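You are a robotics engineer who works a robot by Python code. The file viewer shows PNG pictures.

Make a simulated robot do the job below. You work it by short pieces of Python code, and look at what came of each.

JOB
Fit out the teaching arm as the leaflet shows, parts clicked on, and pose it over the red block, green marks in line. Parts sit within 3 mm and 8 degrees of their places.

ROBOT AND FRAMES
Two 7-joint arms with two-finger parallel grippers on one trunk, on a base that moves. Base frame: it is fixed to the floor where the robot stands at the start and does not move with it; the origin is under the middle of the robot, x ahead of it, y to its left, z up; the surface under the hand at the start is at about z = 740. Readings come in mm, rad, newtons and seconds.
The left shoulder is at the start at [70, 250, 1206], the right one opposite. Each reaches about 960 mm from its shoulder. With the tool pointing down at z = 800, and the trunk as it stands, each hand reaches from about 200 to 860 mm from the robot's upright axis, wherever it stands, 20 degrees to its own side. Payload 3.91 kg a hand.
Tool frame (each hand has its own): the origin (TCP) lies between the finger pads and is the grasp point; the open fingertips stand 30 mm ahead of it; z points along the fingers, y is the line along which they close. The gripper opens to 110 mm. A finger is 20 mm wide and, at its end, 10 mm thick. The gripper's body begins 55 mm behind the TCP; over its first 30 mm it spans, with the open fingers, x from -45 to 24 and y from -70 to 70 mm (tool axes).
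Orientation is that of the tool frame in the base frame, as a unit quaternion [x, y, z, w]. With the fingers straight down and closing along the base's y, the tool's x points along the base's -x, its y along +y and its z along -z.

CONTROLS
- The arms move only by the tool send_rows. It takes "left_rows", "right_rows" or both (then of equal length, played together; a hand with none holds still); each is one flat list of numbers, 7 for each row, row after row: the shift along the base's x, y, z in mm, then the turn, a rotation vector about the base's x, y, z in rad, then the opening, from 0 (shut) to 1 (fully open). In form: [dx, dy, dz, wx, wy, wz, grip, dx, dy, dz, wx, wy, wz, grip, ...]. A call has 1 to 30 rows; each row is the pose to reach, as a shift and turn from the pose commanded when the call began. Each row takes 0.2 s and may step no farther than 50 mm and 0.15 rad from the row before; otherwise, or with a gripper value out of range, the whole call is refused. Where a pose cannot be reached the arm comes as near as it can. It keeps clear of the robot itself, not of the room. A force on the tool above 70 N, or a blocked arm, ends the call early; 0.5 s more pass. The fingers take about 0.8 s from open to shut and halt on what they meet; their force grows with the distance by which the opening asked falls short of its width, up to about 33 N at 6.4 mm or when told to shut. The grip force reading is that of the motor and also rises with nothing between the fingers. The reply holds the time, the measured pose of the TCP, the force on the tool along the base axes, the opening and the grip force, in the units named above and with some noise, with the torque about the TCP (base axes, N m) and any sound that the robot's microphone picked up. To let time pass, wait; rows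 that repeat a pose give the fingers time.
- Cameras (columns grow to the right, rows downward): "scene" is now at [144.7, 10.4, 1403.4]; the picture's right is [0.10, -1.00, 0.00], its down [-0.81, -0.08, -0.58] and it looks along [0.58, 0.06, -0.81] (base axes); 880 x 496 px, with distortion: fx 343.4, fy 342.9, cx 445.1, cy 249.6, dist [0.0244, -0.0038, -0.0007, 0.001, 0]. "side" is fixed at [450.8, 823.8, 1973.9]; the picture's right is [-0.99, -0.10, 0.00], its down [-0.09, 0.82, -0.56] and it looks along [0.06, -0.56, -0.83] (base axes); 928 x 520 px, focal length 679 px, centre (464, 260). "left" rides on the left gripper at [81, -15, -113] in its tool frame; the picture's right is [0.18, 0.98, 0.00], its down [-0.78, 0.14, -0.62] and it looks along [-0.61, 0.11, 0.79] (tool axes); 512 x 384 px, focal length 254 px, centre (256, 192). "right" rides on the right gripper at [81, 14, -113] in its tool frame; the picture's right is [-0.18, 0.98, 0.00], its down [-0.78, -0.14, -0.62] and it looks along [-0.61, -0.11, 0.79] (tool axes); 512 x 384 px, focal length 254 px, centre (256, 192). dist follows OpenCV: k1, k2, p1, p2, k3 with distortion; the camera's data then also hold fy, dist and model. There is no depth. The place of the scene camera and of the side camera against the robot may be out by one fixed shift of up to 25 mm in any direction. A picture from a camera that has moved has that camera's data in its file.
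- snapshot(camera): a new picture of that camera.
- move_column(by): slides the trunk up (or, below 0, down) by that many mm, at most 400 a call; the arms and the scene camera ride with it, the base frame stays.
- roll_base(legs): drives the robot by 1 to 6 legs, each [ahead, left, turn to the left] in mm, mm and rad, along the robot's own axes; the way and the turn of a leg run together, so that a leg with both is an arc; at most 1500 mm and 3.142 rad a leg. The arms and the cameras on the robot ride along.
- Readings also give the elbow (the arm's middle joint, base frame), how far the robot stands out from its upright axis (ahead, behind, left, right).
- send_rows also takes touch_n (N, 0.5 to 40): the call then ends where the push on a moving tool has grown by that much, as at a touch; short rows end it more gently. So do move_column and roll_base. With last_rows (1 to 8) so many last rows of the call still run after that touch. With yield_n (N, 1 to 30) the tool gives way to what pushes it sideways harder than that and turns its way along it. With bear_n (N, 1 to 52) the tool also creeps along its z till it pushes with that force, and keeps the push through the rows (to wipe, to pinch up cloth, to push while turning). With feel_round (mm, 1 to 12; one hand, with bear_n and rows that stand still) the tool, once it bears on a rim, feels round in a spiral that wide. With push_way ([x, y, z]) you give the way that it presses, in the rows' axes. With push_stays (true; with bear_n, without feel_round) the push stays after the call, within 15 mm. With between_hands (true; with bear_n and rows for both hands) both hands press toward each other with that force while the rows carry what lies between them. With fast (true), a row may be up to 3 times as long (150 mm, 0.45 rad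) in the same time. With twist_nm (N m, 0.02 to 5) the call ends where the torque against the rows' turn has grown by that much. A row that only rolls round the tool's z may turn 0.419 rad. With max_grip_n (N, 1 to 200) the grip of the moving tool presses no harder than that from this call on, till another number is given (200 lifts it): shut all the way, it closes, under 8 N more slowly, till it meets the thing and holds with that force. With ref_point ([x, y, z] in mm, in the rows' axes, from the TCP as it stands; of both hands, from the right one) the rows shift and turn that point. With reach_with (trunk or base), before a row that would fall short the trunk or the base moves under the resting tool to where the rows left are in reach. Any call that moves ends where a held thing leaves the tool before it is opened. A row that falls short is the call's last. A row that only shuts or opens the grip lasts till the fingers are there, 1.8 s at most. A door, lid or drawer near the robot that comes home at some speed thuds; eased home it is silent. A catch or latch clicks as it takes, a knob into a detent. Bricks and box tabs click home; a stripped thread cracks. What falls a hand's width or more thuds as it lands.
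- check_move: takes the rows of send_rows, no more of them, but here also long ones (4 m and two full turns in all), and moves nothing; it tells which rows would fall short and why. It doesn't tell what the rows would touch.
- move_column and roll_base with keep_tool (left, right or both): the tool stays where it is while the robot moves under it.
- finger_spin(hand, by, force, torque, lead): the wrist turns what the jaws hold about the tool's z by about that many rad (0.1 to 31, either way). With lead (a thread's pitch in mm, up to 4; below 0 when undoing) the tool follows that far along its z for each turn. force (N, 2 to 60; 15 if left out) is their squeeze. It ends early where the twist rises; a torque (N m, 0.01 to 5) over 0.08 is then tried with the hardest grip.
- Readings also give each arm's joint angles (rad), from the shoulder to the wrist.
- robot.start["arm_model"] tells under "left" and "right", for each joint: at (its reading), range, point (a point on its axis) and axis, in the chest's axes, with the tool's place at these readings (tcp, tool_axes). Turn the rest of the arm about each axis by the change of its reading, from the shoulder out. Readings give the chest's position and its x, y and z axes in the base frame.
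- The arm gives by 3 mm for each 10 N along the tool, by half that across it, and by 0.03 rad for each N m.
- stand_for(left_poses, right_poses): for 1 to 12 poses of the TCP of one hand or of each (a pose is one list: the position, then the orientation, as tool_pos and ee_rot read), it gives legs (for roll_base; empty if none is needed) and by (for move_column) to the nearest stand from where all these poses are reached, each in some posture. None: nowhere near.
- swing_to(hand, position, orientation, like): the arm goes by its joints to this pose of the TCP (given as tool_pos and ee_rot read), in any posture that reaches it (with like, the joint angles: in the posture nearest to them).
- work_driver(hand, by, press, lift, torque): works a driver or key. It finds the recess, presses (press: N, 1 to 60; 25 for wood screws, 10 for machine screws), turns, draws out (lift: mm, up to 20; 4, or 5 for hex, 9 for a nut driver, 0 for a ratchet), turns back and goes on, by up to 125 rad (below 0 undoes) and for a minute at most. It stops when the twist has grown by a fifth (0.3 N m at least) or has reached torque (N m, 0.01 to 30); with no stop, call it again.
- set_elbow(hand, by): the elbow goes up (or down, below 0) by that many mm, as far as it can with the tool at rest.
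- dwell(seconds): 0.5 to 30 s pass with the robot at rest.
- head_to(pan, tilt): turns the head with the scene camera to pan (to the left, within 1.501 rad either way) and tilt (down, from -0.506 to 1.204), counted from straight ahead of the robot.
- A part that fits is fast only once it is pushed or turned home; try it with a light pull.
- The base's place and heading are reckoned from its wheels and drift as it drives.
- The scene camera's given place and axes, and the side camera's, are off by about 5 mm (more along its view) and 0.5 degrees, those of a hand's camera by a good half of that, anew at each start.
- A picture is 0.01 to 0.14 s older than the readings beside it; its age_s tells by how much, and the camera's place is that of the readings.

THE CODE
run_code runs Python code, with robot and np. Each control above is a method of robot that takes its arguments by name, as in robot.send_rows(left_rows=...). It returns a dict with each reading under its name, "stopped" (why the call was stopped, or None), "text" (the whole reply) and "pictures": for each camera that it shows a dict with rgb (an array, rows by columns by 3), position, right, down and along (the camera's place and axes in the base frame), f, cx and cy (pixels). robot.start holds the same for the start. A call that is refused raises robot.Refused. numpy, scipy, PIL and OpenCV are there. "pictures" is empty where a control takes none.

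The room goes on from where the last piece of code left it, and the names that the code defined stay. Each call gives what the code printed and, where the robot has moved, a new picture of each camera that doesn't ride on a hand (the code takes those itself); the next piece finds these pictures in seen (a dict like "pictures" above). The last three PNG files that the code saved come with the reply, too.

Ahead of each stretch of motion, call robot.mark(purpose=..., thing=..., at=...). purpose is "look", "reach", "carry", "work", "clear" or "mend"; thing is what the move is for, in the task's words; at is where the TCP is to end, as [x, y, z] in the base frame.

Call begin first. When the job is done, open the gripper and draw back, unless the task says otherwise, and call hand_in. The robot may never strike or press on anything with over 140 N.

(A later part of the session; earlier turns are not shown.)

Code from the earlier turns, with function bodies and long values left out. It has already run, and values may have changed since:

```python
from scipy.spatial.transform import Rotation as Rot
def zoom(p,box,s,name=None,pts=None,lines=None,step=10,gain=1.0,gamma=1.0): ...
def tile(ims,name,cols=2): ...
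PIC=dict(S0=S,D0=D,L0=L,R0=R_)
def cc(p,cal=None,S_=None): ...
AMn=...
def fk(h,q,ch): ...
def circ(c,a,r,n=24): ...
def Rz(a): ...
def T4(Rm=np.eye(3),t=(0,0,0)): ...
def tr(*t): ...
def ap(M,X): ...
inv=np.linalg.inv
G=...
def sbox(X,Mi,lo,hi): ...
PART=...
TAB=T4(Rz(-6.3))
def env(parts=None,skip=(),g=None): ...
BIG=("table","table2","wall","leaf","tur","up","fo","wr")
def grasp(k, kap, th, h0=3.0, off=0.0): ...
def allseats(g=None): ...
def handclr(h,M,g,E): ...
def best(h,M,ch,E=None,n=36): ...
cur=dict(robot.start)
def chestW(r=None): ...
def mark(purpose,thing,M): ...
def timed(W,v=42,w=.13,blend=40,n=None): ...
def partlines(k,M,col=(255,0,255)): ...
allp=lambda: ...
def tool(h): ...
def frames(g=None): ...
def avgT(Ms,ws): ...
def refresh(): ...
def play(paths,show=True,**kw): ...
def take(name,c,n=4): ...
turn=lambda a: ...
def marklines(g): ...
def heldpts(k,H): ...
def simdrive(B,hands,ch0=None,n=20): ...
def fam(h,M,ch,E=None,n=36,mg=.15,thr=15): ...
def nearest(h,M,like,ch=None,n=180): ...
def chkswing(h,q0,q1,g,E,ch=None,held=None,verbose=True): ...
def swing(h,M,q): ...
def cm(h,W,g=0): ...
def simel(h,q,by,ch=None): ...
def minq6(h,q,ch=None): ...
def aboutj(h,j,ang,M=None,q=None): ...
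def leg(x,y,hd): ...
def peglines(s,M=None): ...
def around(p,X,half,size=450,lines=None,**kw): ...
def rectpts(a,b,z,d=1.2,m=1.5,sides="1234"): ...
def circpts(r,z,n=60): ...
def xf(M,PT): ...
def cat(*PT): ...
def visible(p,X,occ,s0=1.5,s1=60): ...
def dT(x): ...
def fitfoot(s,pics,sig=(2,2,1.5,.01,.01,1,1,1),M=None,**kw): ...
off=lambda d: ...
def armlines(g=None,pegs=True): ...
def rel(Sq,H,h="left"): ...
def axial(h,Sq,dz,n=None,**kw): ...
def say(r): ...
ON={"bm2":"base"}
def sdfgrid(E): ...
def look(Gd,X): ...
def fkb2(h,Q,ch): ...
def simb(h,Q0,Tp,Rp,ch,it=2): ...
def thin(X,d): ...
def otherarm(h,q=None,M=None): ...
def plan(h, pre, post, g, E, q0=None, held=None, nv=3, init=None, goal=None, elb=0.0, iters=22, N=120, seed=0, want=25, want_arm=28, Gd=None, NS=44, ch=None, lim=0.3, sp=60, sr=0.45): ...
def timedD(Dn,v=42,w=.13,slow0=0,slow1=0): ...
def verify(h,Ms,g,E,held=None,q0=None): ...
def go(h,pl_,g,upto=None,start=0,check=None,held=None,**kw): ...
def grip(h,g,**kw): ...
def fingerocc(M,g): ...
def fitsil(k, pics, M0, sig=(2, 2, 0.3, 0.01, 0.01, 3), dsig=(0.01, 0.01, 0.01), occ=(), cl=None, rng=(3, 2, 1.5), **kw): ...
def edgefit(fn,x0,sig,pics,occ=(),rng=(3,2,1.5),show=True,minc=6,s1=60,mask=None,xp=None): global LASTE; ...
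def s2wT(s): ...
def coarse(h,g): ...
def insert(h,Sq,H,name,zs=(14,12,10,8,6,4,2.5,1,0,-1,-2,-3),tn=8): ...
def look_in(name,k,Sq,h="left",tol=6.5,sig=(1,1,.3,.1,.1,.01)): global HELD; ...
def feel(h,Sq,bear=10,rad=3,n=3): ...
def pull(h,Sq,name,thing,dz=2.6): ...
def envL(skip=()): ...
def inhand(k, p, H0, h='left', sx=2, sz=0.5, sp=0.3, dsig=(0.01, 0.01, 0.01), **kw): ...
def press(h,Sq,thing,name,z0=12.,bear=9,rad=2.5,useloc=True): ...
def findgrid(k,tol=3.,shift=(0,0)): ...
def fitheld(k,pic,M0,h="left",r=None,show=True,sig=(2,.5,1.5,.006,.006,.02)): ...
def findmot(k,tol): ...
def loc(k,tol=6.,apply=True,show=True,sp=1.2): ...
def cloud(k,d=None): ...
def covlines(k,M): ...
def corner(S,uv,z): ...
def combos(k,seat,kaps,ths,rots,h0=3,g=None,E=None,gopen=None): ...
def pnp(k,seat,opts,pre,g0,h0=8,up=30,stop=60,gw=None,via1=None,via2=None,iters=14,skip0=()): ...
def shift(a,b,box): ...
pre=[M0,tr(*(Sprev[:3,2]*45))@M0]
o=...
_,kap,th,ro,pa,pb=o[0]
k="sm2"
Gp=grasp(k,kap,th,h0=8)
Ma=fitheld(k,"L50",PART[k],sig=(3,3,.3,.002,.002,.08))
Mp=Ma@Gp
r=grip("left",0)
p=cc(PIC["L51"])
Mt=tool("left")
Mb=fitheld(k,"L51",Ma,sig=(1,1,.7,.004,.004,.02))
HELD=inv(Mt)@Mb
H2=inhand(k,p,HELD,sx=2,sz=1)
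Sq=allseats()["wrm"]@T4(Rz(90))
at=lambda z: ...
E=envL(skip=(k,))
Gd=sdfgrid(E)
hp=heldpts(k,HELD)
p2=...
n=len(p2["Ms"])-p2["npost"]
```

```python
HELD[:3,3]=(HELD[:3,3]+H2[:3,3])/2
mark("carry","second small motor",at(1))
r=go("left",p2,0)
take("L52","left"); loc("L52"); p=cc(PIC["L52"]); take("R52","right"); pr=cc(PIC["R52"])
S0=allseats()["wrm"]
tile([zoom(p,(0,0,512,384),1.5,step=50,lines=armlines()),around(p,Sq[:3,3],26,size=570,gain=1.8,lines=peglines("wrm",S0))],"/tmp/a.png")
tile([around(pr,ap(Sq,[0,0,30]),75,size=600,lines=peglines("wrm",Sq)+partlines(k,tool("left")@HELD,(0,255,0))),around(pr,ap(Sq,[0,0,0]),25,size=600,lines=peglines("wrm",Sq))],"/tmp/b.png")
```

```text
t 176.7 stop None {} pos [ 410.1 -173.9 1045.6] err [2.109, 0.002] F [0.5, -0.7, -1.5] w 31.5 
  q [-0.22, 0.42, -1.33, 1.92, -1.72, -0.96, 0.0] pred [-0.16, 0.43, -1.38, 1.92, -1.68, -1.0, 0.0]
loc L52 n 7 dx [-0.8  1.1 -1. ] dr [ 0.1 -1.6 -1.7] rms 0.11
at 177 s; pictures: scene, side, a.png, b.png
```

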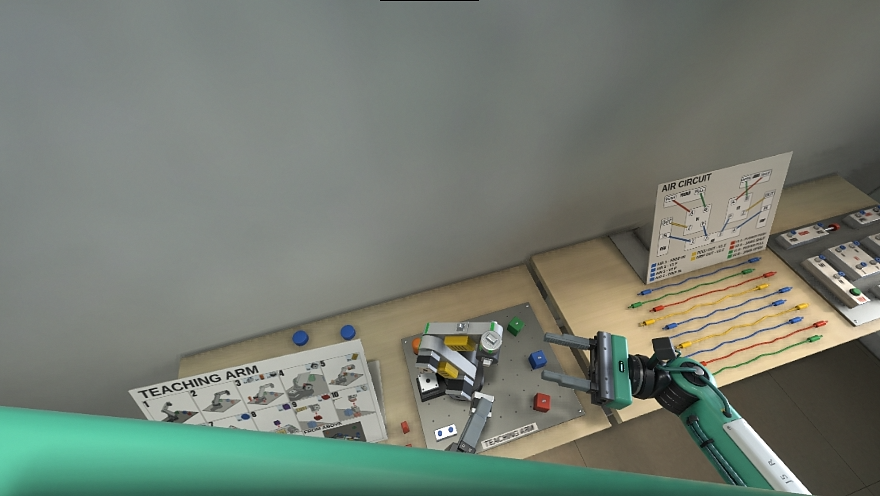

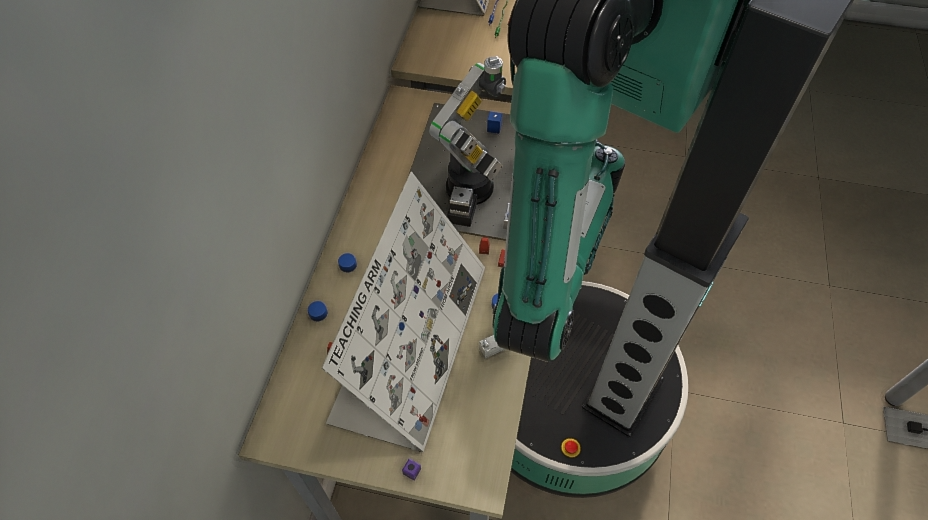

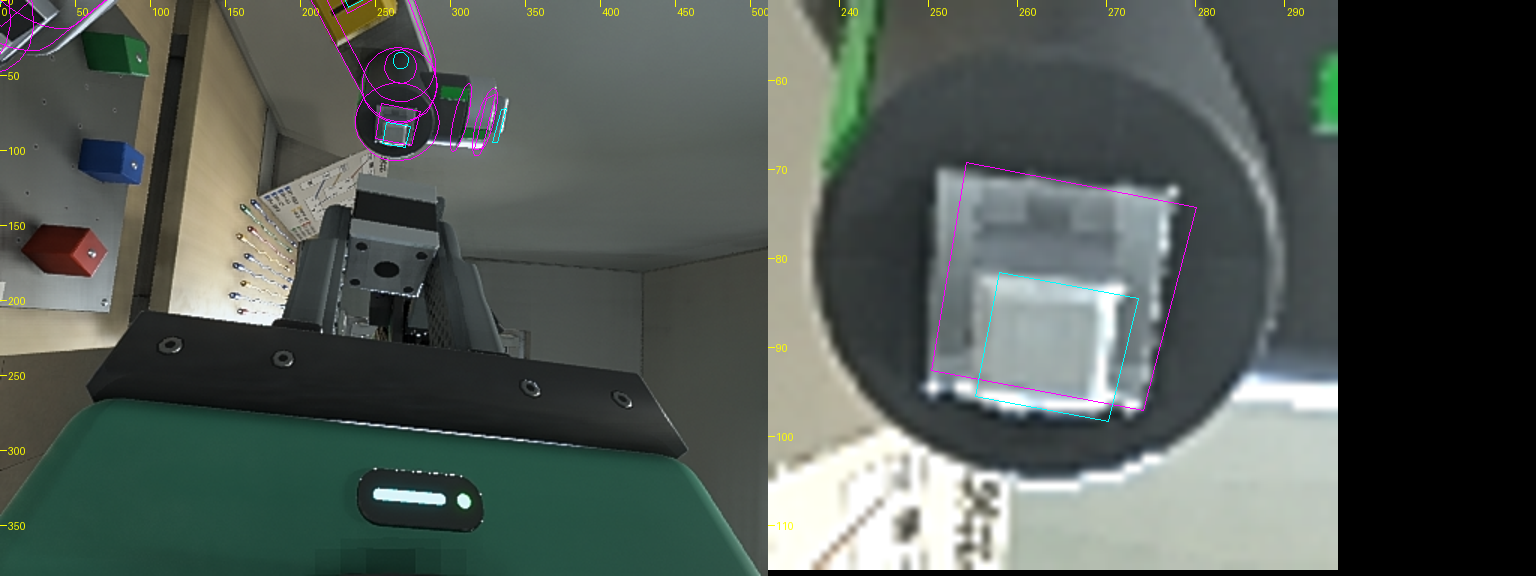

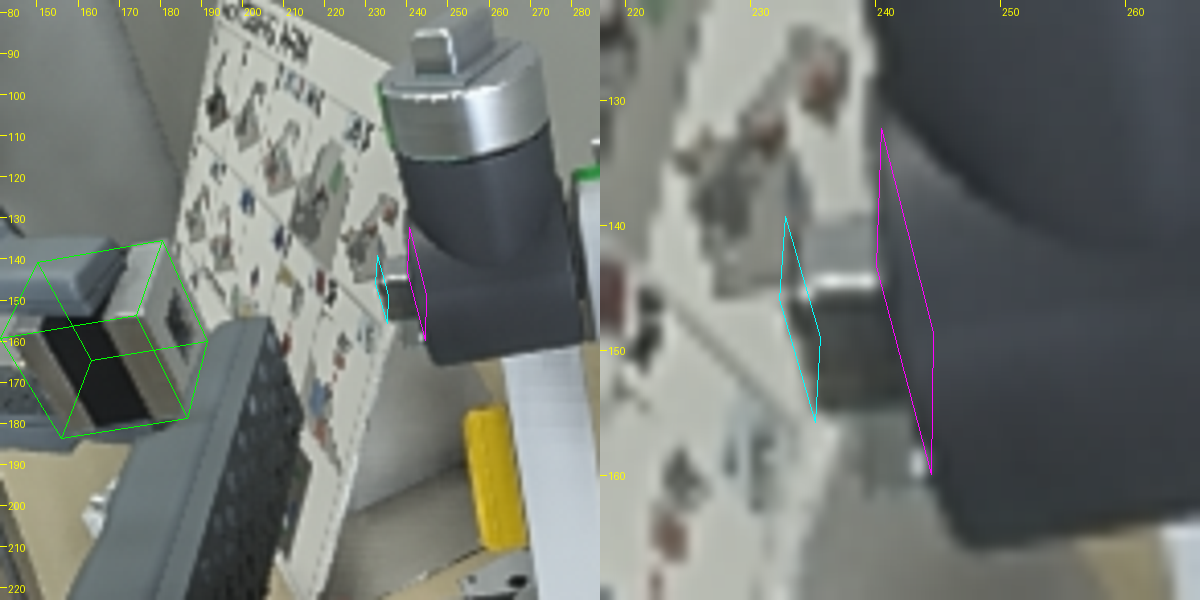

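```python
Ma,x=fitfoot("wrm",[p],M=S0@tr(-1.3,-.5,0)@T4(Rz(6)),sig=(2,2,.7,.01,.01,3,.1,.1),rng=(2,1.5,1.2),minc=3); d=inv(S0)@Ma; print(d[:3,3],np.degrees(np.arctan2(d[1,0],d[0,0])))
def fitcirc(M,r,pics,sig=(2,2,.5,1),rng=(3,2,1.2),occ=(),**kw):
    fn=lambda x:xf(M@tr(*x[:3]),circpts(r+x[3],0,90)); x=edgefit(fn,np.zeros(4),sig,pics,occ,rng=rng,**kw); return M@tr(*x[:3]),r+x[3]
Mc,rc=fitcirc(Ma,21,[p],sig=(2,2,.01,2)); print((inv(Ma)@Mc)[:3,3],rc)
print("wrist axis in forearm frame",ap(inv(frames()["fo"]),Ma[:3,3]))
around(p,Sq[:3,3],26,size=570,gain=1.8,lines=peglines("wrm",Ma)+[(circ(Mc[:3,3],Mc[:3,2],rc,48),(0,255,0))],name="/tmp/a.png")
```

```text
edge [0.22, 0.51, 0.13, -0.0, 0.0, 0.12, 0.03, 0.0] +- [0.17, 0.42, 0.67, 0.01, 0.01, 1.25, 0.1, 0.1] n [50] med 0.21
[-1.1  0.   0.1] 6.117634585685922
edge [-0.57, 0.4, -0.0, -0.84] +- [0.16, 0.19, 0.01, 0.12] n [81] med 0.21
[-0.6  0.4 -0. ] 20.16419729975432
wrist axis in forearm frame [129.3 -39.1  -0.9]
at 177 s; pictures: a.png
```

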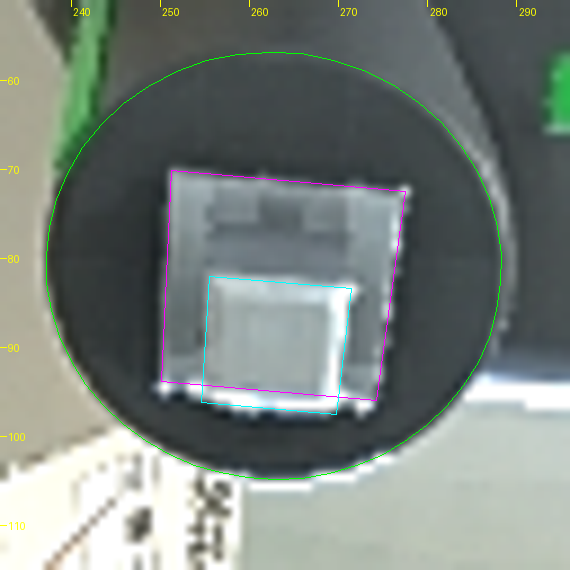

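```python
G.update(a3=90.1,a2=30.1,L2=129.6,wr=20.3)
Swrm=Ma@tr(-.15,0,0); Sq=Swrm@T4(Rz(90))
mark("carry","second small motor",at(1))
r=play({"left":(timed([tool("left"),at(16)],v=16,n=5),None)},show=False); say(r)
take("L53","left"); loc("L53"); p=cc(PIC["L53"]); rel(Sq,HELD); take("R53","right"); pr=cc(PIC["R53"])
occ=[lambda Y,Mi=inv(tool("left")@HELD):sbox(Y,Mi,(-17,-17,-1),(17,17,34))]
Mc,x=fitfoot("wrm",[p],M=Sq,sig=(1,1,.3,.01,.01,.3,.1,.1),rng=(2,1.2),minc=3,occ=occ)
tile([around(pr,ap(Sq,[0,0,15]),40,size=500,lines=peglines("wrm",Sq)+partlines(k,tool("left")@HELD,(0,255,0))),around(p,Sq[:3,3],28,size=500,gain=1.6,lines=peglines("elm",Sq)+partlines(k,tool("left")@HELD,(0,255,0)))],"/tmp/a.png")
```

```text
t 178.0 heard None stop 
loc L53 n 4 dx [-0.5  0.1 -0.6] dr [ 0.5 -0.8 -0.6] rms 0.1
  in seat [ 0.4  0.7 14.9] [ 0.  -0.1  0. ] F [0.3 0.2 0.1] T [-0.0, 0.0, -0.05]
edge [-0.68, -0.39, 0.05, -0.0, -0.0, -0.01, -0.0, 0.0] +- [0.3, 0.37, 0.29, 0.01, 0.01, 0.3, 0.1, 0.1] n [20] med 0.15
at 178 s; pictures: scene, side, a.png
```

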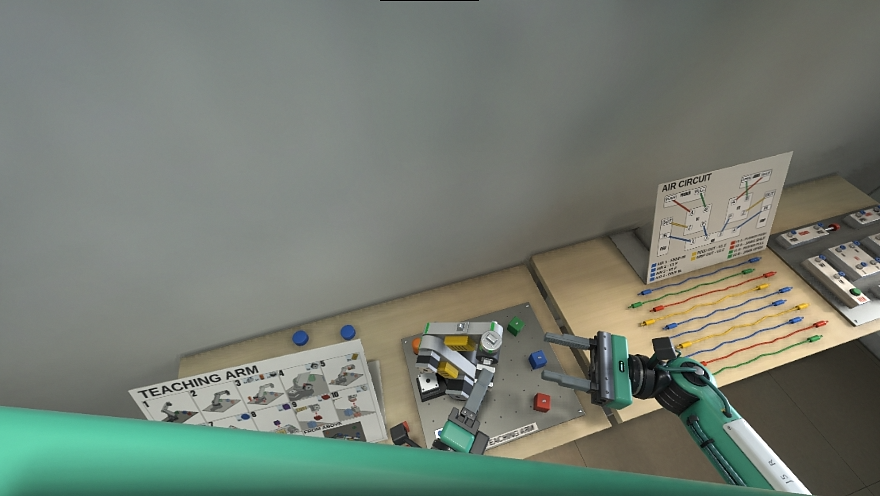

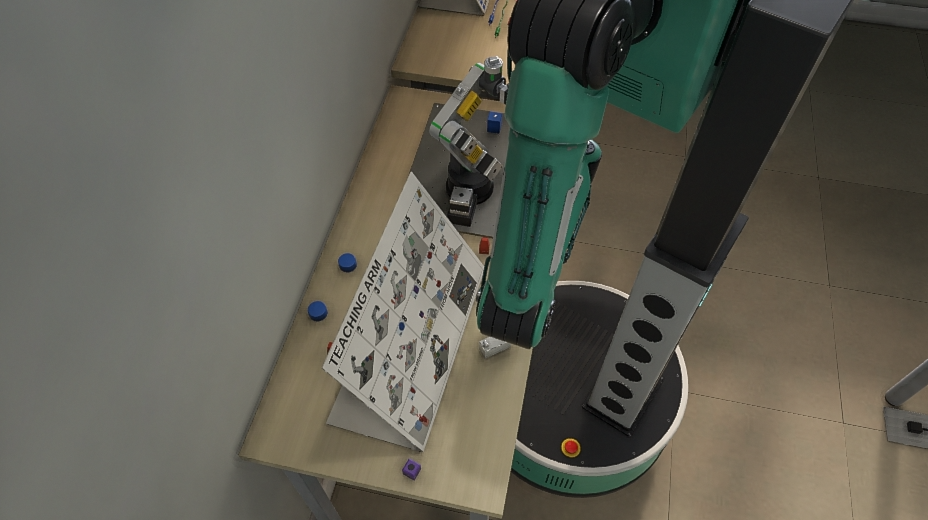

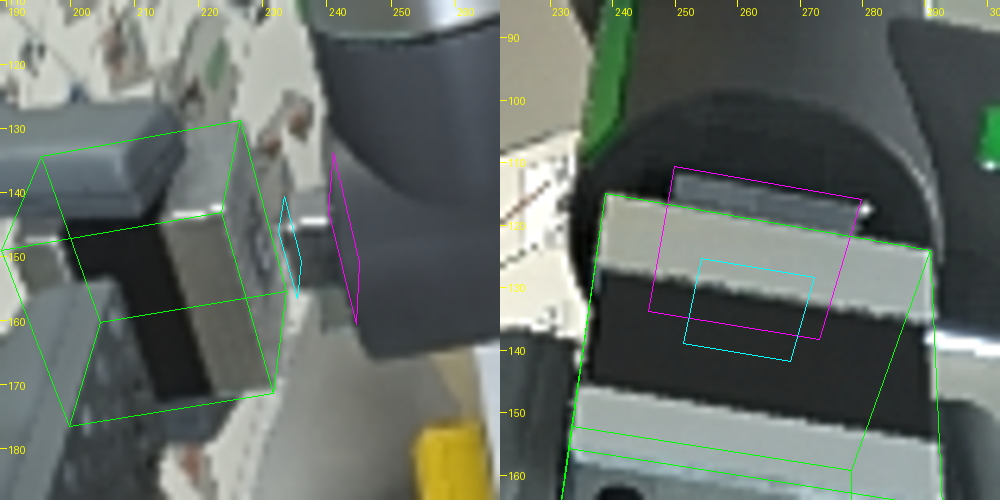

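```python
Sq=Sq@tr(-.55,-.3,0)
r=press("left",Sq,"second small motor","L54",z0=11,bear=7,useloc=False); say(r); p=cc(PIC["L54"]); take("R54","right")
tile([zoom(p,(0,0,512,384),1.3,step=50),zoom(cc(PIC["R54"]),(190,60,330,200),3.5)],"/tmp/a.png",cols=2)
```

```text
{'left_mean force': [-1.64, 2.13, -1.38], 'right_mean force': [-0.18, 0.02, -0.09], 'the left tool went since the first touch': [0.8, -0.2, -0.3], 'heard': 'snap', 'stopped in row 2 (left hand)': 'it sank and bears again, or is held from two sides; the commanded pose is now the measured one'} 180.9 stopped in row 2 (left hand): it sank and bears again, or is held from two sides; the commanded pose is now the measured one
  in seat [ 0.6 -1.  -0.5] [-0.1 -0.1 -0. ] F [-0.5 -2.7  2.4] T [0.05, 0.03, -0.02]
t 180.9 heard snap stop stopped in row 2 (left hand): it sank and bears again, or is
at 181 s; pictures: scene, side, a.png
```

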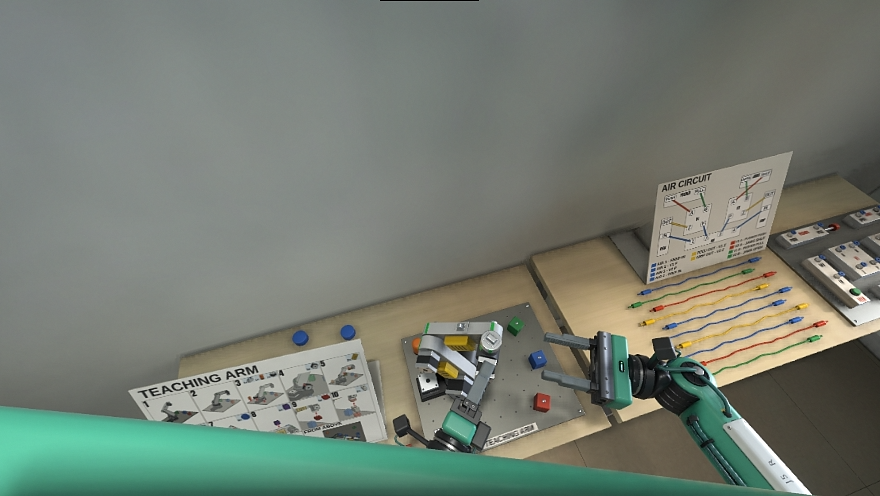

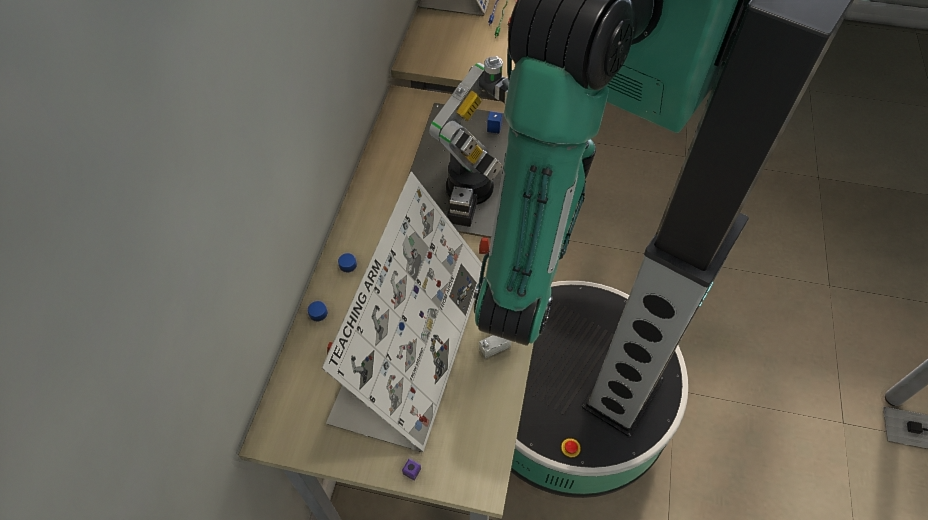

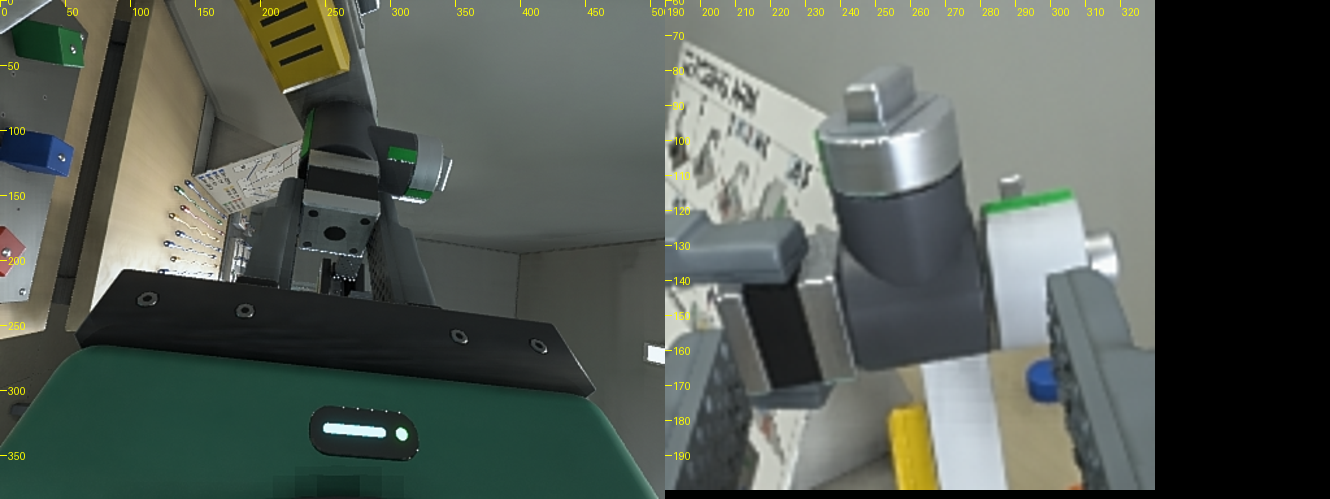

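```python
mark("work","second small motor",tool("left")); r=axial("left",Sq,3.8,n=2); say(r); take("L55","left"); rel(Sq,HELD); take("R55","right")
PART[k]=allseats()["wrm"]@tr(0,0,.5); ON[k]="wrm"; Sprev=Sq.copy()
tile([zoom(cc(PIC[n_]),(190,60,330,200),3.5) for n_ in("R54","R55")],"/tmp/a.png",cols=2)
print({s:np.round(allseats()[s][:3,3],1).tolist() for s in("shc","elc","wrc")},allseats()["shc"][:3,2])
print({c:np.round(np.degrees(np.arctan2(PART[c][1,0],PART[c][0,0]))) for c in("cap1","cap2","cap3")})
```

```text
t 181.5 heard None stop 
  in seat [ 0.5 -1.  -0.5] [-0.1 -0.1 -0. ] F [ 0.4 -3.1 -2.3] T [0.05, 0.07, -0.04]
{'shc': [567.1, -239.8, 856.7], 'elc': [608.2, -184.0, 978.7], 'wrc': [541.7, -274.3, 1043.7]} [ 0.8 -0.6  0. ]
{'cap1': np.float64(-0.0), 'cap2': np.float64(0.0), 'cap3': np.float64(0.0)}
at 182 s; pictures: scene, side, a.png
```

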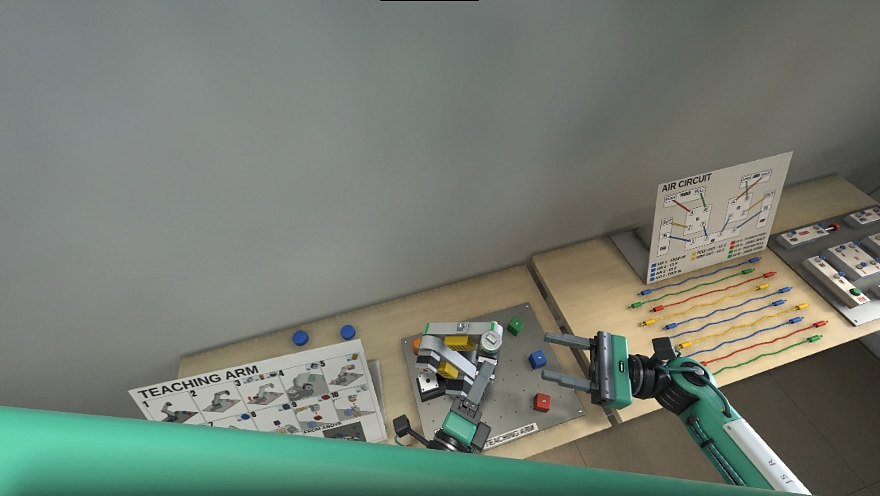

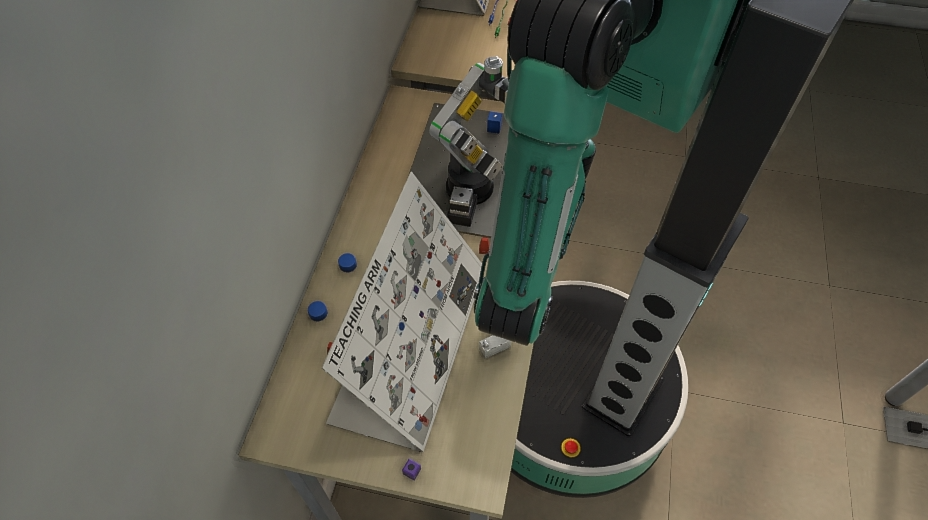

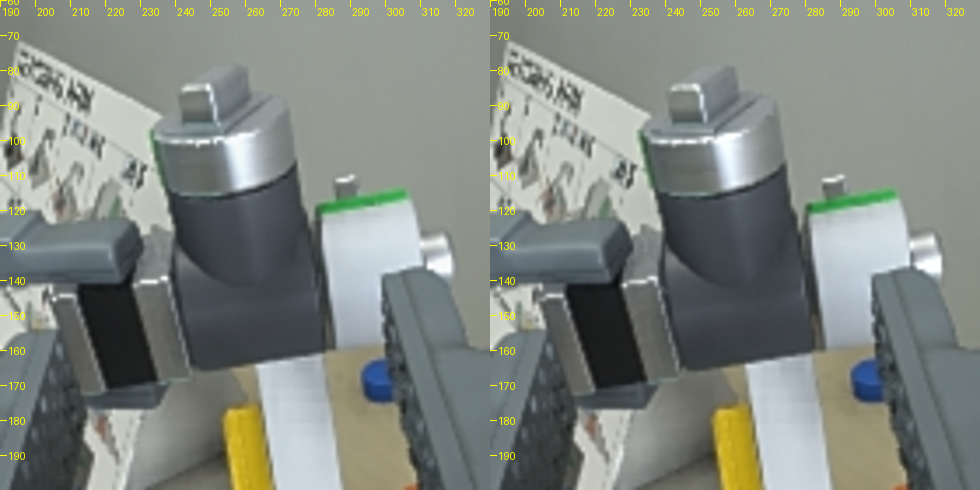

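```python
ch=chestW(); E=envL(skip=("cap1","cap2","cap3"))
print("wall normal",TAB[:3,0],[round(float(E["wall"](allseats()[s][:3,3]))) for s in("shc","elc","wrc")])
PL={}
for s in("shc","elc","wrc"):
    for th in(10,20,30,40):
        row=[]
        for ro in range(0,360,30):
            Gp=grasp("cap1",0,th,h0=3); Sq_=allseats()[s]@T4(Rz(ro)); v=[]
            for z in(1,50):
                Mq=Sq_@tr(0,0,z)@Gp; hc=handclr("left",Mq,46,E)[1][0]
                b,q=best("left",Mq,ch,E,n=16) if hc>12 else (-99,None); v.append(min(hc,b))
            PL[s,th,ro]=min(v); row.append(int(min(v)))
        print(s,th,row)
Sq_=allseats()["shc"]; print([ (ro,np.round((Sq_@T4(Rz(ro)))[:3,0],1).tolist()) for ro in(0,90,180,270)])
for s in("elc","wrc"): print(s,[ (ro,np.round((allseats()[s]@T4(Rz(ro)))[:3,0],1).tolist()) for ro in(0,90,180,270)])
```

```text
wall normal [ 1.  -0.1 -0. ] [256, 221, 278]
shc 10 [-99, -99, -99, -99, -99, -99, -99, -99, -99, -99, -99, -99]
shc 20 [-99, -99, -99, -99, -99, -99, -99, -99, -99, -99, -99, -99]
shc 30 [-99, -99, -99, -99, -99, -99, -99, -99, -99, -99, -99, -99]
shc 40 [-99, -99, -99, -99, -99, -99, -99, -99, -99, -99, -99, -99]
elc 10 [-99, -99, -99, -99, -99, -99, -99, -99, -99, -99, -99, -99]
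elc 20 [-99, -99, -99, -99, -99, -99, -99, -99, -99, -99, -99, -99]
elc 30 [-99, -99, -99, -99, -99, -99, -99, -99, -99, -99, -49, -99]
elc 40 [-99, -99, -99, -99, -99, -99, -99, -99, -99, -99, -32, 0]
wrc 10 [-99, -99, -99, -99, -99, -99, -99, -99, -99, -99, -99, -99]
wrc 20 [-99, -99, -99, -99, -99, -99, -99, -99, -99, -99, -99, -99]
wrc 30 [-99, -99, -99, -99, -99, -99, -99, -99, -33, -17, -99, -99]
wrc 40 [-99, -99, -99, -99, -99, -99, -99, -35, -27, -7, 22, -99]
[(0, [-0.6, -0.8, 0.0]), (90, [0.0, -0.0, -1.0]), (180, [0.6, 0.8, -0.0]), (270, [-0.0, 0.0, 1.0])]
elc [(0, [-0.5, -0.7, 0.5]), (90, [-0.3, -0.4, -0.9]), (180, [0.5, 0.7, -0.5]), (270, [0.3, 0.4, 0.9])]
wrc [(0, [-0.5, -0.7, 0.5]), (90, [-0.3, -0.4, -0.9]), (180, [0.5, 0.7, -0.5]), (270, [0.3, 0.4, 0.9])]
at 182 s; pictures: none, as the robot has not moved
```

```python
PK={}
for c in("cap1","cap2","cap3"):
    E=envL(skip=(c,))
    for th in(10,20,30,40):
        row=[]
        for kap in range(0,360,30):
            Mp=PART[c]@grasp(c,kap,th,h0=3); hc=handclr("left",Mp,52,E); m=min(hc[0][0]+8,hc[1][0]); b,q=best("left",Mp,ch,E,n=16) if m>10 else (-99,None); PK[c,th,kap]=min(m,b); row.append(int(min(m,b)))
        print(c,th,row)
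```

```text
cap1 10 [-99, -99, -99, -99, -99, 28, 33, 20, -99, -99, -99, -99]
cap1 20 [-99, -99, -99, -99, 17, 11, 10, 24, -99, -99, -99, -99]
cap1 30 [-104, -99, -99, -99, 6, -17, -18, 8, 15, -99, -99, -101]
cap1 40 [-113, -99, -99, -99, 0, -27, -30, -8, 20, -99, -99, -110]
cap2 10 [-99, -99, -99, -99, -99, -99, 10, -99, -99, -99, -99, -99]
cap2 20 [-113, -99, -99, -99, -99, 20, 18, -99, -99, -99, -99, -110]
cap2 30 [-127, -99, -99, -99, -99, -3, -10, 9, -99, -99, -99, -124]
cap2 40 [-136, -100, -99, -99, -99, -22, -23, 1, -99, -99, -99, -133]
cap3 10 [-99, 26, 27, 26, 29, 41, 40, 32, 26, 27, 18, -99]
cap3 20 [-99, -99, 20, 27, 29, 40, 40, 32, 27, 25, -99, -99]
cap3 30 [-99, -99, 13, 28, 30, 39, 40, 33, 28, 19, -99, -99]
cap3 40 [-99, -99, -99, 28, 31, 35, 40, 34, 29, 10, -99, -99]
at 182 s; pictures: none, as the robot has not moved
```

```python
E=env(skip=("cap1","cap2","cap3"))
for h in("left","right"):
  print(h,fk(h,np.array(cur[h+"_joint angles"]),ch)[2].round(0).tolist())
  for s in("shc","elc","wrc"):
    for th in(-20,0,20,35):
        row=[]
        for ro in range(0,360,30):
            Gp=grasp("cap1",0,th,h0=3); Mq=allseats()[s]@T4(Rz(ro))@tr(0,0,1)@Gp; hc=handclr(h,Mq,46,E)[1][0]
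            b,q=best(h,Mq,ch,E,n=16); row.append("%d/%d"%(hc,b))
        print(h,s,th," ".join(row))
```

```text
left [[360.0, 97.0, 1477.0], [396.0, 163.0, 1478.0], [407.0, 209.0, 1367.0], [430.0, 298.0, 1102.0], [401.0, 185.0, 1070.0], [341.0, -58.0, 1045.0], [374.0, -101.0, 1045.0]]
left shc -20 46/-99 56/-99 53/-99 59/-99 59/-99 43/-99 31/-99 21/-99 15/-99 15/-99 16/-99 22/-99
left shc 0 30/-99 9/-99 -1/-99 2/-99 19/-99 43/-99 46/-99 43/-99 54/-99 54/-99 53/-99 43/-99
left shc 20 31/-99 -16/-99 -12/-99 -12/-99 -12/-99 22/-99 46/-99 56/-99 66/-99 70/-99 59/-99 43/-99
left shc 35 19/-99 -3/-99 -12/-99 -12/-99 -12/-99 9/-99 46/-99 58/-99 51/-99 61/-99 64/-99 43/-99
left elc -20 37/-99 37/-99 37/-99 38/-35 31/-19 28/-99 25/-99 26/-99 31/-99 39/-99 45/-99 42/-99
left elc 0 47/-99 47/-99 47/-99 47/-99 47/-99 31/-99 22/-99 21/-99 27/-99 43/-99 47/-99 47/-99
left elc 20 69/-99 70/-99 69/-99 61/-99 51/-99 42/-99 30/-99 28/-99 37/-99 42/-35 51/-19 61/-99
left elc 35 53/-99 62/-99 62/-99 43/-99 44/-99 45/-99 36/-99 37/-99 36/-44 45/-27 62/0 62/28
left wrc -20 70/-99 70/-99 70/10 70/21 70/37 70/-99 70/-99 70/-99 70/-99 70/-99 70/-99 70/-99
left wrc 0 69/-99 68/-99 68/-99 69/-99 68/-99 68/-99 69/-99 68/-99 68/-99 69/-99 68/-99 68/-99
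left wrc 20 70/-99 70/-99 70/-99 70/-99 70/-99 70/-99 70/-99 70/-99 70/10 70/21 70/37 70/-99
left wrc 35 68/-99 68/-99 68/-99 66/-99 62/-99 62/-99 53/-99 62/5 62/11 66/28 68/56 68/-99
right [[191.0, -208.0, 1477.0], [154.0, -275.0, 1477.0], [91.0, -323.0, 1387.0], [-39.0, -442.0, 1169.0], [72.0, -466.0, 1129.0], [317.0, -496.0, 1082.0], [350.0, -452.0, 1082.0]]
right shc -20 46/-99 56/-99 65/-99 59/-99 53/-99 43/-99 31/-99 21/-99 15/-99 15/-99 16/-99 22/-99
right shc 0 46/-99 14/-99 12/-99 0/-99 4/-99 30/-99 46/-99 43/-99 54/-99 54/-99 53/-99 43/-99
right shc 20 31/-99 -5/-99 -12/-99 -12/-99 -12/-99 8/-99 46/-99 56/-99 66/-99 70/-99 59/-99 43/-99
right shc 35 19/-99 -3/-99 -12/-99 -12/-99 -12/-99 -1/-99 38/-99 58/-99 51/-99 61/42 64/71 43/78
right elc -20 37/-99 37/-99 37/-99 42/-99 45/-13 39/3 31/15 26/-99 25/-99 28/-99 31/-99 38/-99
right elc 0 47/-99 47/-99 47/-99 47/-99 47/-99 43/-99 27/-99 21/-99 22/-99 31/-99 47/-99 47/-99
right elc 20 69/15 70/-99 69/-99 61/-99 51/-99 42/-99 37/-99 28/-99 30/-99 42/-99 51/-13 61/3
right elc 35 53/60 62/64 62/-99 46/-99 48/-99 40/-99 36/-99 37/-99 36/-99 45/-21 62/9 62/40
right wrc -20 70/-99 70/-99 70/-99 70/26 70/44 70/61 70/73 70/75 70/-99 70/-99 70/-99 70/-99
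right wrc 0 69/-99 68/-99 68/-99 69/-99 68/-99 68/-99 69/-99 68/-99 68/-99 69/-99 68/-99 68/-99
right wrc 20 70/73 70/75 70/-99 70/-99 70/-99 70/-99 70/-99 70/-99 70/-99 70/26 70/44 70/61
right wrc 35 68/118 68/123 68/110 66/-99 62/-99 62/-99 53/-99 62/-99 62/-99 66/34 68/65 68/96
at 182 s; pictures: none, as the robot has not moved
```

```python
print(BIG, AMn["left"]["rng"].round(2).tolist(), ch[0], AMn["left"]["tab"][1].max())
def scan(h,s,ths,chs,E,ros=range(0,360,30),zs=(1,)):
    out={}
    for th in ths:
        row=[]
        for ro in ros:
            Gp=grasp("cap1",0,th,h0=3); v=[]
            for z in zs:
                Mq=allseats()[s]@T4(Rz(ro))@tr(0,0,z)@Gp; hc=HC.get((h,s,th,ro,z))
                if hc is None: hc=HC[h,s,th,ro,z]=handclr(h,Mq,46,E)[1][0]
                v.append(min(hc,best(h,Mq,chs,E,n=18)[0]) if hc>8 else -99)
            row.append(min(v))
        i=int(np.argmax(row)); out[th]=(int(row[i]),list(ros)[i])
    return out
HC={}
for h in("left","right"):
    for dz in(-100,-200,-300,-400):
        c2=(ch[0]+[0,0,dz],ch[1])
        for s in("shc","elc","wrc"): print(h,dz,s,scan(h,s,(10,20,30,40),c2,E))
```

```text
('table', 'table2', 'wall', 'leaf', 'tur', 'up', 'fo', 'wr') [[-1.15, 2.97], [-0.4, 2.57], [-2.57, 2.57], [0.03, 2.51], [-2.86, 2.86], [-2.01, 2.01], [-3.0, 3.0]] [ 218.8  -23.  1476.5] 770.9809440823637
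left -100 shc {10: (-99, 0), 20: (-99, 0), 30: (27, 270), 40: (52, 300)}
left -100 elc {10: (-99, 0), 20: (-19, 300), 30: (17, 330), 40: (41, 330)}
left -100 wrc {10: (-99, 0), 20: (37, 300), 30: (69, 330), 40: (66, 330)}
left -200 shc {10: (-99, 0), 20: (15, 270), 30: (52, 300), 40: (61, 300)}
left -200 elc {10: (-99, 0), 20: (-18, 300), 30: (17, 330), 40: (41, 330)}
left -200 wrc {10: (-99, 0), 20: (37, 300), 30: (48, 300), 40: (66, 330)}
left -300 shc {10: (-99, 0), 20: (16, 270), 30: (52, 300), 40: (61, 300)}
left -300 elc {10: (-99, 0), 20: (-19, 300), 30: (17, 330), 40: (41, 330)}
left -300 wrc {10: (-99, 0), 20: (37, 300), 30: (48, 300), 40: (66, 330)}
left -400 shc {10: (-99, 0), 20: (16, 270), 30: (52, 300), 40: (61, 300)}
left -400 elc {10: (-99, 0), 20: (-34, 270), 30: (-7, 300), 40: (41, 330)}
left -400 wrc {10: (-99, 0), 20: (22, 270), 30: (48, 300), 40: (65, 300)}
right -100 shc {10: (-99, 0), 20: (43, 330), 30: (61, 300), 40: (51, 300)}
right -100 elc {10: (-6, 30), 20: (21, 30), 30: (52, 30), 40: (58, 60)}
right -100 wrc {10: (52, 30), 20: (70, 30), 30: (69, 30), 40: (66, 0)}
right -200 shc {10: (28, 0), 20: (43, 330), 30: (62, 300), 40: (51, 300)}
right -200 elc {10: (-2, 30), 20: (25, 30), 30: (54, 30), 40: (58, 60)}
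right -200 wrc {10: (53, 30), 20: (70, 30), 30: (69, 30), 40: (66, 0)}
right -300 shc {10: (31, 0), 20: (43, 330), 30: (61, 300), 40: (51, 300)}
right -300 elc {10: (0, 30), 20: (25, 30), 30: (54, 30), 40: (58, 60)}
right -300 wrc {10: (55, 30), 20: (70, 30), 30: (69, 30), 40: (66, 0)}
right -400 shc {10: (34, 0), 20: (43, 330), 30: (62, 300), 40: (51, 300)}
right -400 elc {10: (-2, 60), 20: (21, 30), 30: (52, 30), 40: (58, 60)}
right -400 wrc {10: (53, 30), 20: (70, 30), 30: (69, 30), 40: (66, 0)}
at 182 s; pictures: none, as the robot has not moved
```

```python
for c in("cap1","cap2","cap3"):
    E=env(skip=(c,))
    for th in(20,25,30,35,40):
        kaps=range(105,286,15); hcs={kap:handclr("left",PART[c]@grasp(c,kap,th,h0=3),50,E) for kap in kaps}
        for dz in(0,-100,-170):
            c2=(ch[0]+[0,0,dz],ch[1]); row=[]
            for kap in kaps:
                hc=hcs[kap]; m=min(hc[0][0]+8,hc[1][0]); b=best("left",PART[c]@grasp(c,kap,th,h0=3),c2,E,n=24)[0] if m>10 else -99; row.append(int(min(m,b)))
            print(c,th,dz,row)
print(list(kaps))
```

```text
cap1 20 0 [-99, 17, 21, 15, 12, 13, 18, 27, 18, -99, -99, -99, -99]
cap1 20 -100 [-99, 17, 27, 20, 17, 18, 24, 30, 18, -99, -99, -99, -99]
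cap1 20 -170 [-99, 17, 22, 16, 14, 16, 22, 31, 18, -99, -99, -99, -99]
cap1 25 0 [10, 20, 8, 0, -2, -1, 5, 15, 23, 12, -99, -99, -99]
cap1 25 -100 [10, 21, 15, 7, 4, 6, 12, 23, 23, 12, -99, -99, -99]
cap1 25 -170 [10, 21, 9, 2, 0, 3, 10, 22, 23, 12, -99, -99, -99]
cap1 30 0 [13, 10, -4, -13, -17, -15, -7, 8, 25, 15, -99, -99, -99]
cap1 30 -100 [13, 16, 3, -5, -9, -6, 1, 13, 27, 15, -99, -99, -99]
cap1 30 -170 [13, 9, -1, -8, -10, -7, 1, 14, 27, 15, -99, -99, -99]
cap1 35 0 [15, 7, -14, -23, -26, -24, -14, 0, 17, 17, -99, -99, -99]
cap1 35 -100 [15, 8, -6, -15, -18, -15, -7, 6, 19, 17, -99, -99, -99]
cap1 35 -170 [15, 0, -14, -21, -22, -17, -7, 10, 19, 17, -99, -99, -99]
cap1 40 0 [18, 0, -16, -27, -31, -30, -22, -8, 9, 20, -99, -99, -99]
cap1 40 -100 [18, 0, -16, -25, -28, -24, -15, 0, 12, 20, -99, -99, -99]
cap1 40 -170 [8, -9, -22, -28, -28, -23, -12, 6, 12, 20, -99, -99, -99]
cap2 20 0 [-99, -99, -99, 20, 18, 20, 22, -99, -99, -99, -99, -99, -99]
cap2 20 -100 [-99, -99, -99, 20, 23, 25, 22, -99, -99, -99, -99, -99, -99]
cap2 20 -170 [-99, -99, -99, 20, 14, 16, 22, -99, -99, -99, -99, -99, -99]
cap2 25 0 [-99, -99, 11, 9, 3, 5, 12, 14, -99, -99, -99, -99, -99]
cap2 25 -100 [-99, -99, 11, 12, 7, 10, 18, 14, -99, -99, -99, -99, -99]
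cap2 25 -170 [-99, -99, 11, 13, 0, 2, 11, 14, -99, -99, -99, -99, -99]
cap2 30 0 [-99, -99, 7, -3, -9, -9, 0, 12, -99, -99, -99, -99, -99]
cap2 30 -100 [-99, -99, 11, 0, -6, -3, 5, 19, -99, -99, -99, -99, -99]
cap2 30 -170 [-99, -99, 14, 1, -14, -10, 0, 13, -99, -99, -99, -99, -99]
cap2 35 0 [-99, -99, -4, -14, -18, -21, -11, 8, -99, -99, -99, -99, -99]
cap2 35 -100 [-99, -99, 2, -11, -17, -14, -4, 11, -99, -99, -99, -99, -99]
cap2 35 -170 [-99, -99, 6, -7, -29, -24, -12, 4, -99, -99, -99, -99, -99]
cap2 40 0 [-99, -99, -13, -22, -25, -23, -13, 1, 12, -99, -99, -99, -99]
cap2 40 -100 [-99, -99, -5, -20, -30, -25, -13, 3, 12, -99, -99, -99, -99]
cap2 40 -170 [-99, -99, 0, -17, -39, -32, -19, -1, 12, -99, -99, -99, -99]
cap3 20 0 [28, 30, 34, 41, 40, 41, 38, 32, 29, 28, 29, 25, 19]
cap3 20 -100 [28, 30, 34, 41, 40, 41, 38, 32, 29, 28, 29, 25, 19]
cap3 20 -170 [28, 30, 34, 41, 40, 41, 38, 32, 29, 28, 29, 25, 19]
cap3 25 0 [28, 30, 35, 41, 39, 41, 38, 33, 29, 28, 29, 22, 15]
cap3 25 -100 [28, 30, 35, 41, 39, 41, 38, 33, 29, 28, 29, 22, 15]
cap3 25 -170 [28, 30, 35, 41, 39, 41, 38, 33, 29, 28, 29, 22, 15]
cap3 30 0 [29, 31, 35, 40, 38, 41, 39, 33, 30, 29, 29, 19, 10]
cap3 30 -100 [29, 31, 35, 40, 38, 41, 39, 33, 30, 29, 29, 19, 10]
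cap3 30 -170 [29, 31, 35, 40, 38, 41, 39, 33, 30, 29, 29, 19, 10]
cap3 35 0 [30, 31, 35, 38, 38, 41, 39, 34, 31, 29, 29, 16, -99]
cap3 35 -100 [30, 31, 35, 38, 38, 41, 39, 34, 31, 29, 29, 16, -99]
cap3 35 -170 [30, 31, 35, 38, 38, 41, 39, 34, 31, 29, 29, 16, -99]
cap3 40 0 [30, 32, 34, 35, 37, 41, 39, 34, 31, 30, 16, 10, -99]
cap3 40 -100 [30, 32, 34, 35, 37, 41, 39, 34, 31, 30, 16, 10, -99]
cap3 40 -170 [30, 32, 34, 35, 37, 41, 39, 34, 31, 30, 16, 10, -99]
[105, 120, 135, 150, 165, 180, 195, 210, 225, 240, 255, 270, 285]
at 182 s; pictures: none, as the robot has not moved
```

```python
c2=(ch[0]+[0,0,-130],ch[1]); E=env(skip=("cap1","cap2","cap3")); ros=list(range(255,376,15)); print(ros)
for s,ths in(("shc",(28,32,36)),("elc",(38,42,46)),("wrc",(20,24,28))):
    for th in ths:
        Gp=grasp("cap1",0,th,h0=3); row=[]
        for ro in ros:
            v=[]
            for z in(1,20):
                Mq=allseats()[s]@T4(Rz(ro))@tr(0,0,z)@Gp; v.append(min(handclr("left",Mq,46,E)[1][0],best("left",Mq,c2,E,n=30)[0]))
            row.append(int(min(v)))
        print(s,th,row)
for s,th,ro in(("shc",32,300),("elc",42,330),("wrc",22,315)):
    print(s); fam("left",allseats()[s]@T4(Rz(ro))@tr(0,0,15)@grasp("cap1",0,th),c2,E,n=36,thr=10)
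```

```text
[255, 270, 285, 300, 315, 330, 345, 360, 375]
shc 28 [-3, 8, -99, -99, -99, -99, -99, -99, -99]
shc 32 [0, 13, 27, -99, -99, -99, -99, -99, -99]
shc 36 [5, 20, 35, -99, -99, -99, -99, -99, -99]
elc 38 [-52, -40, -26, -11, 4, 19, -99, -99, -99]
elc 42 [-48, -35, -19, -3, 13, 30, 40, -99, -99]
elc 46 [-43, -29, -12, 4, 23, 41, 32, -99, -99]
wrc 20 [-1, 4, 12, 20, -99, -99, -99, -99, -99]
wrc 24 [-2, 5, 14, 24, 35, -99, -99, -99, -99]
wrc 28 [-1, 7, 18, 29, 41, -99, -99, -99, -99]
shc
  none
elc
   [ 737.  -43. 1304.] [ 1.5  0.  -2.2  1.2  2.2 -1.8  1.2] 34 223
   [ 726.  -63. 1332.] [ 1.6 -0.1 -2.3  1.2  2.4 -1.7  1.1] 34 217
   [ 737.  -43. 1304.] [ 1.5  0.  -2.2  1.2 -0.9  1.8 -2. ] 34 223
   [ 726.  -63. 1332.] [ 1.6 -0.1 -2.3  1.2 -0.8  1.7 -2. ] 34 217
wrc
  none
at 182 s; pictures: none, as the robot has not moved
```

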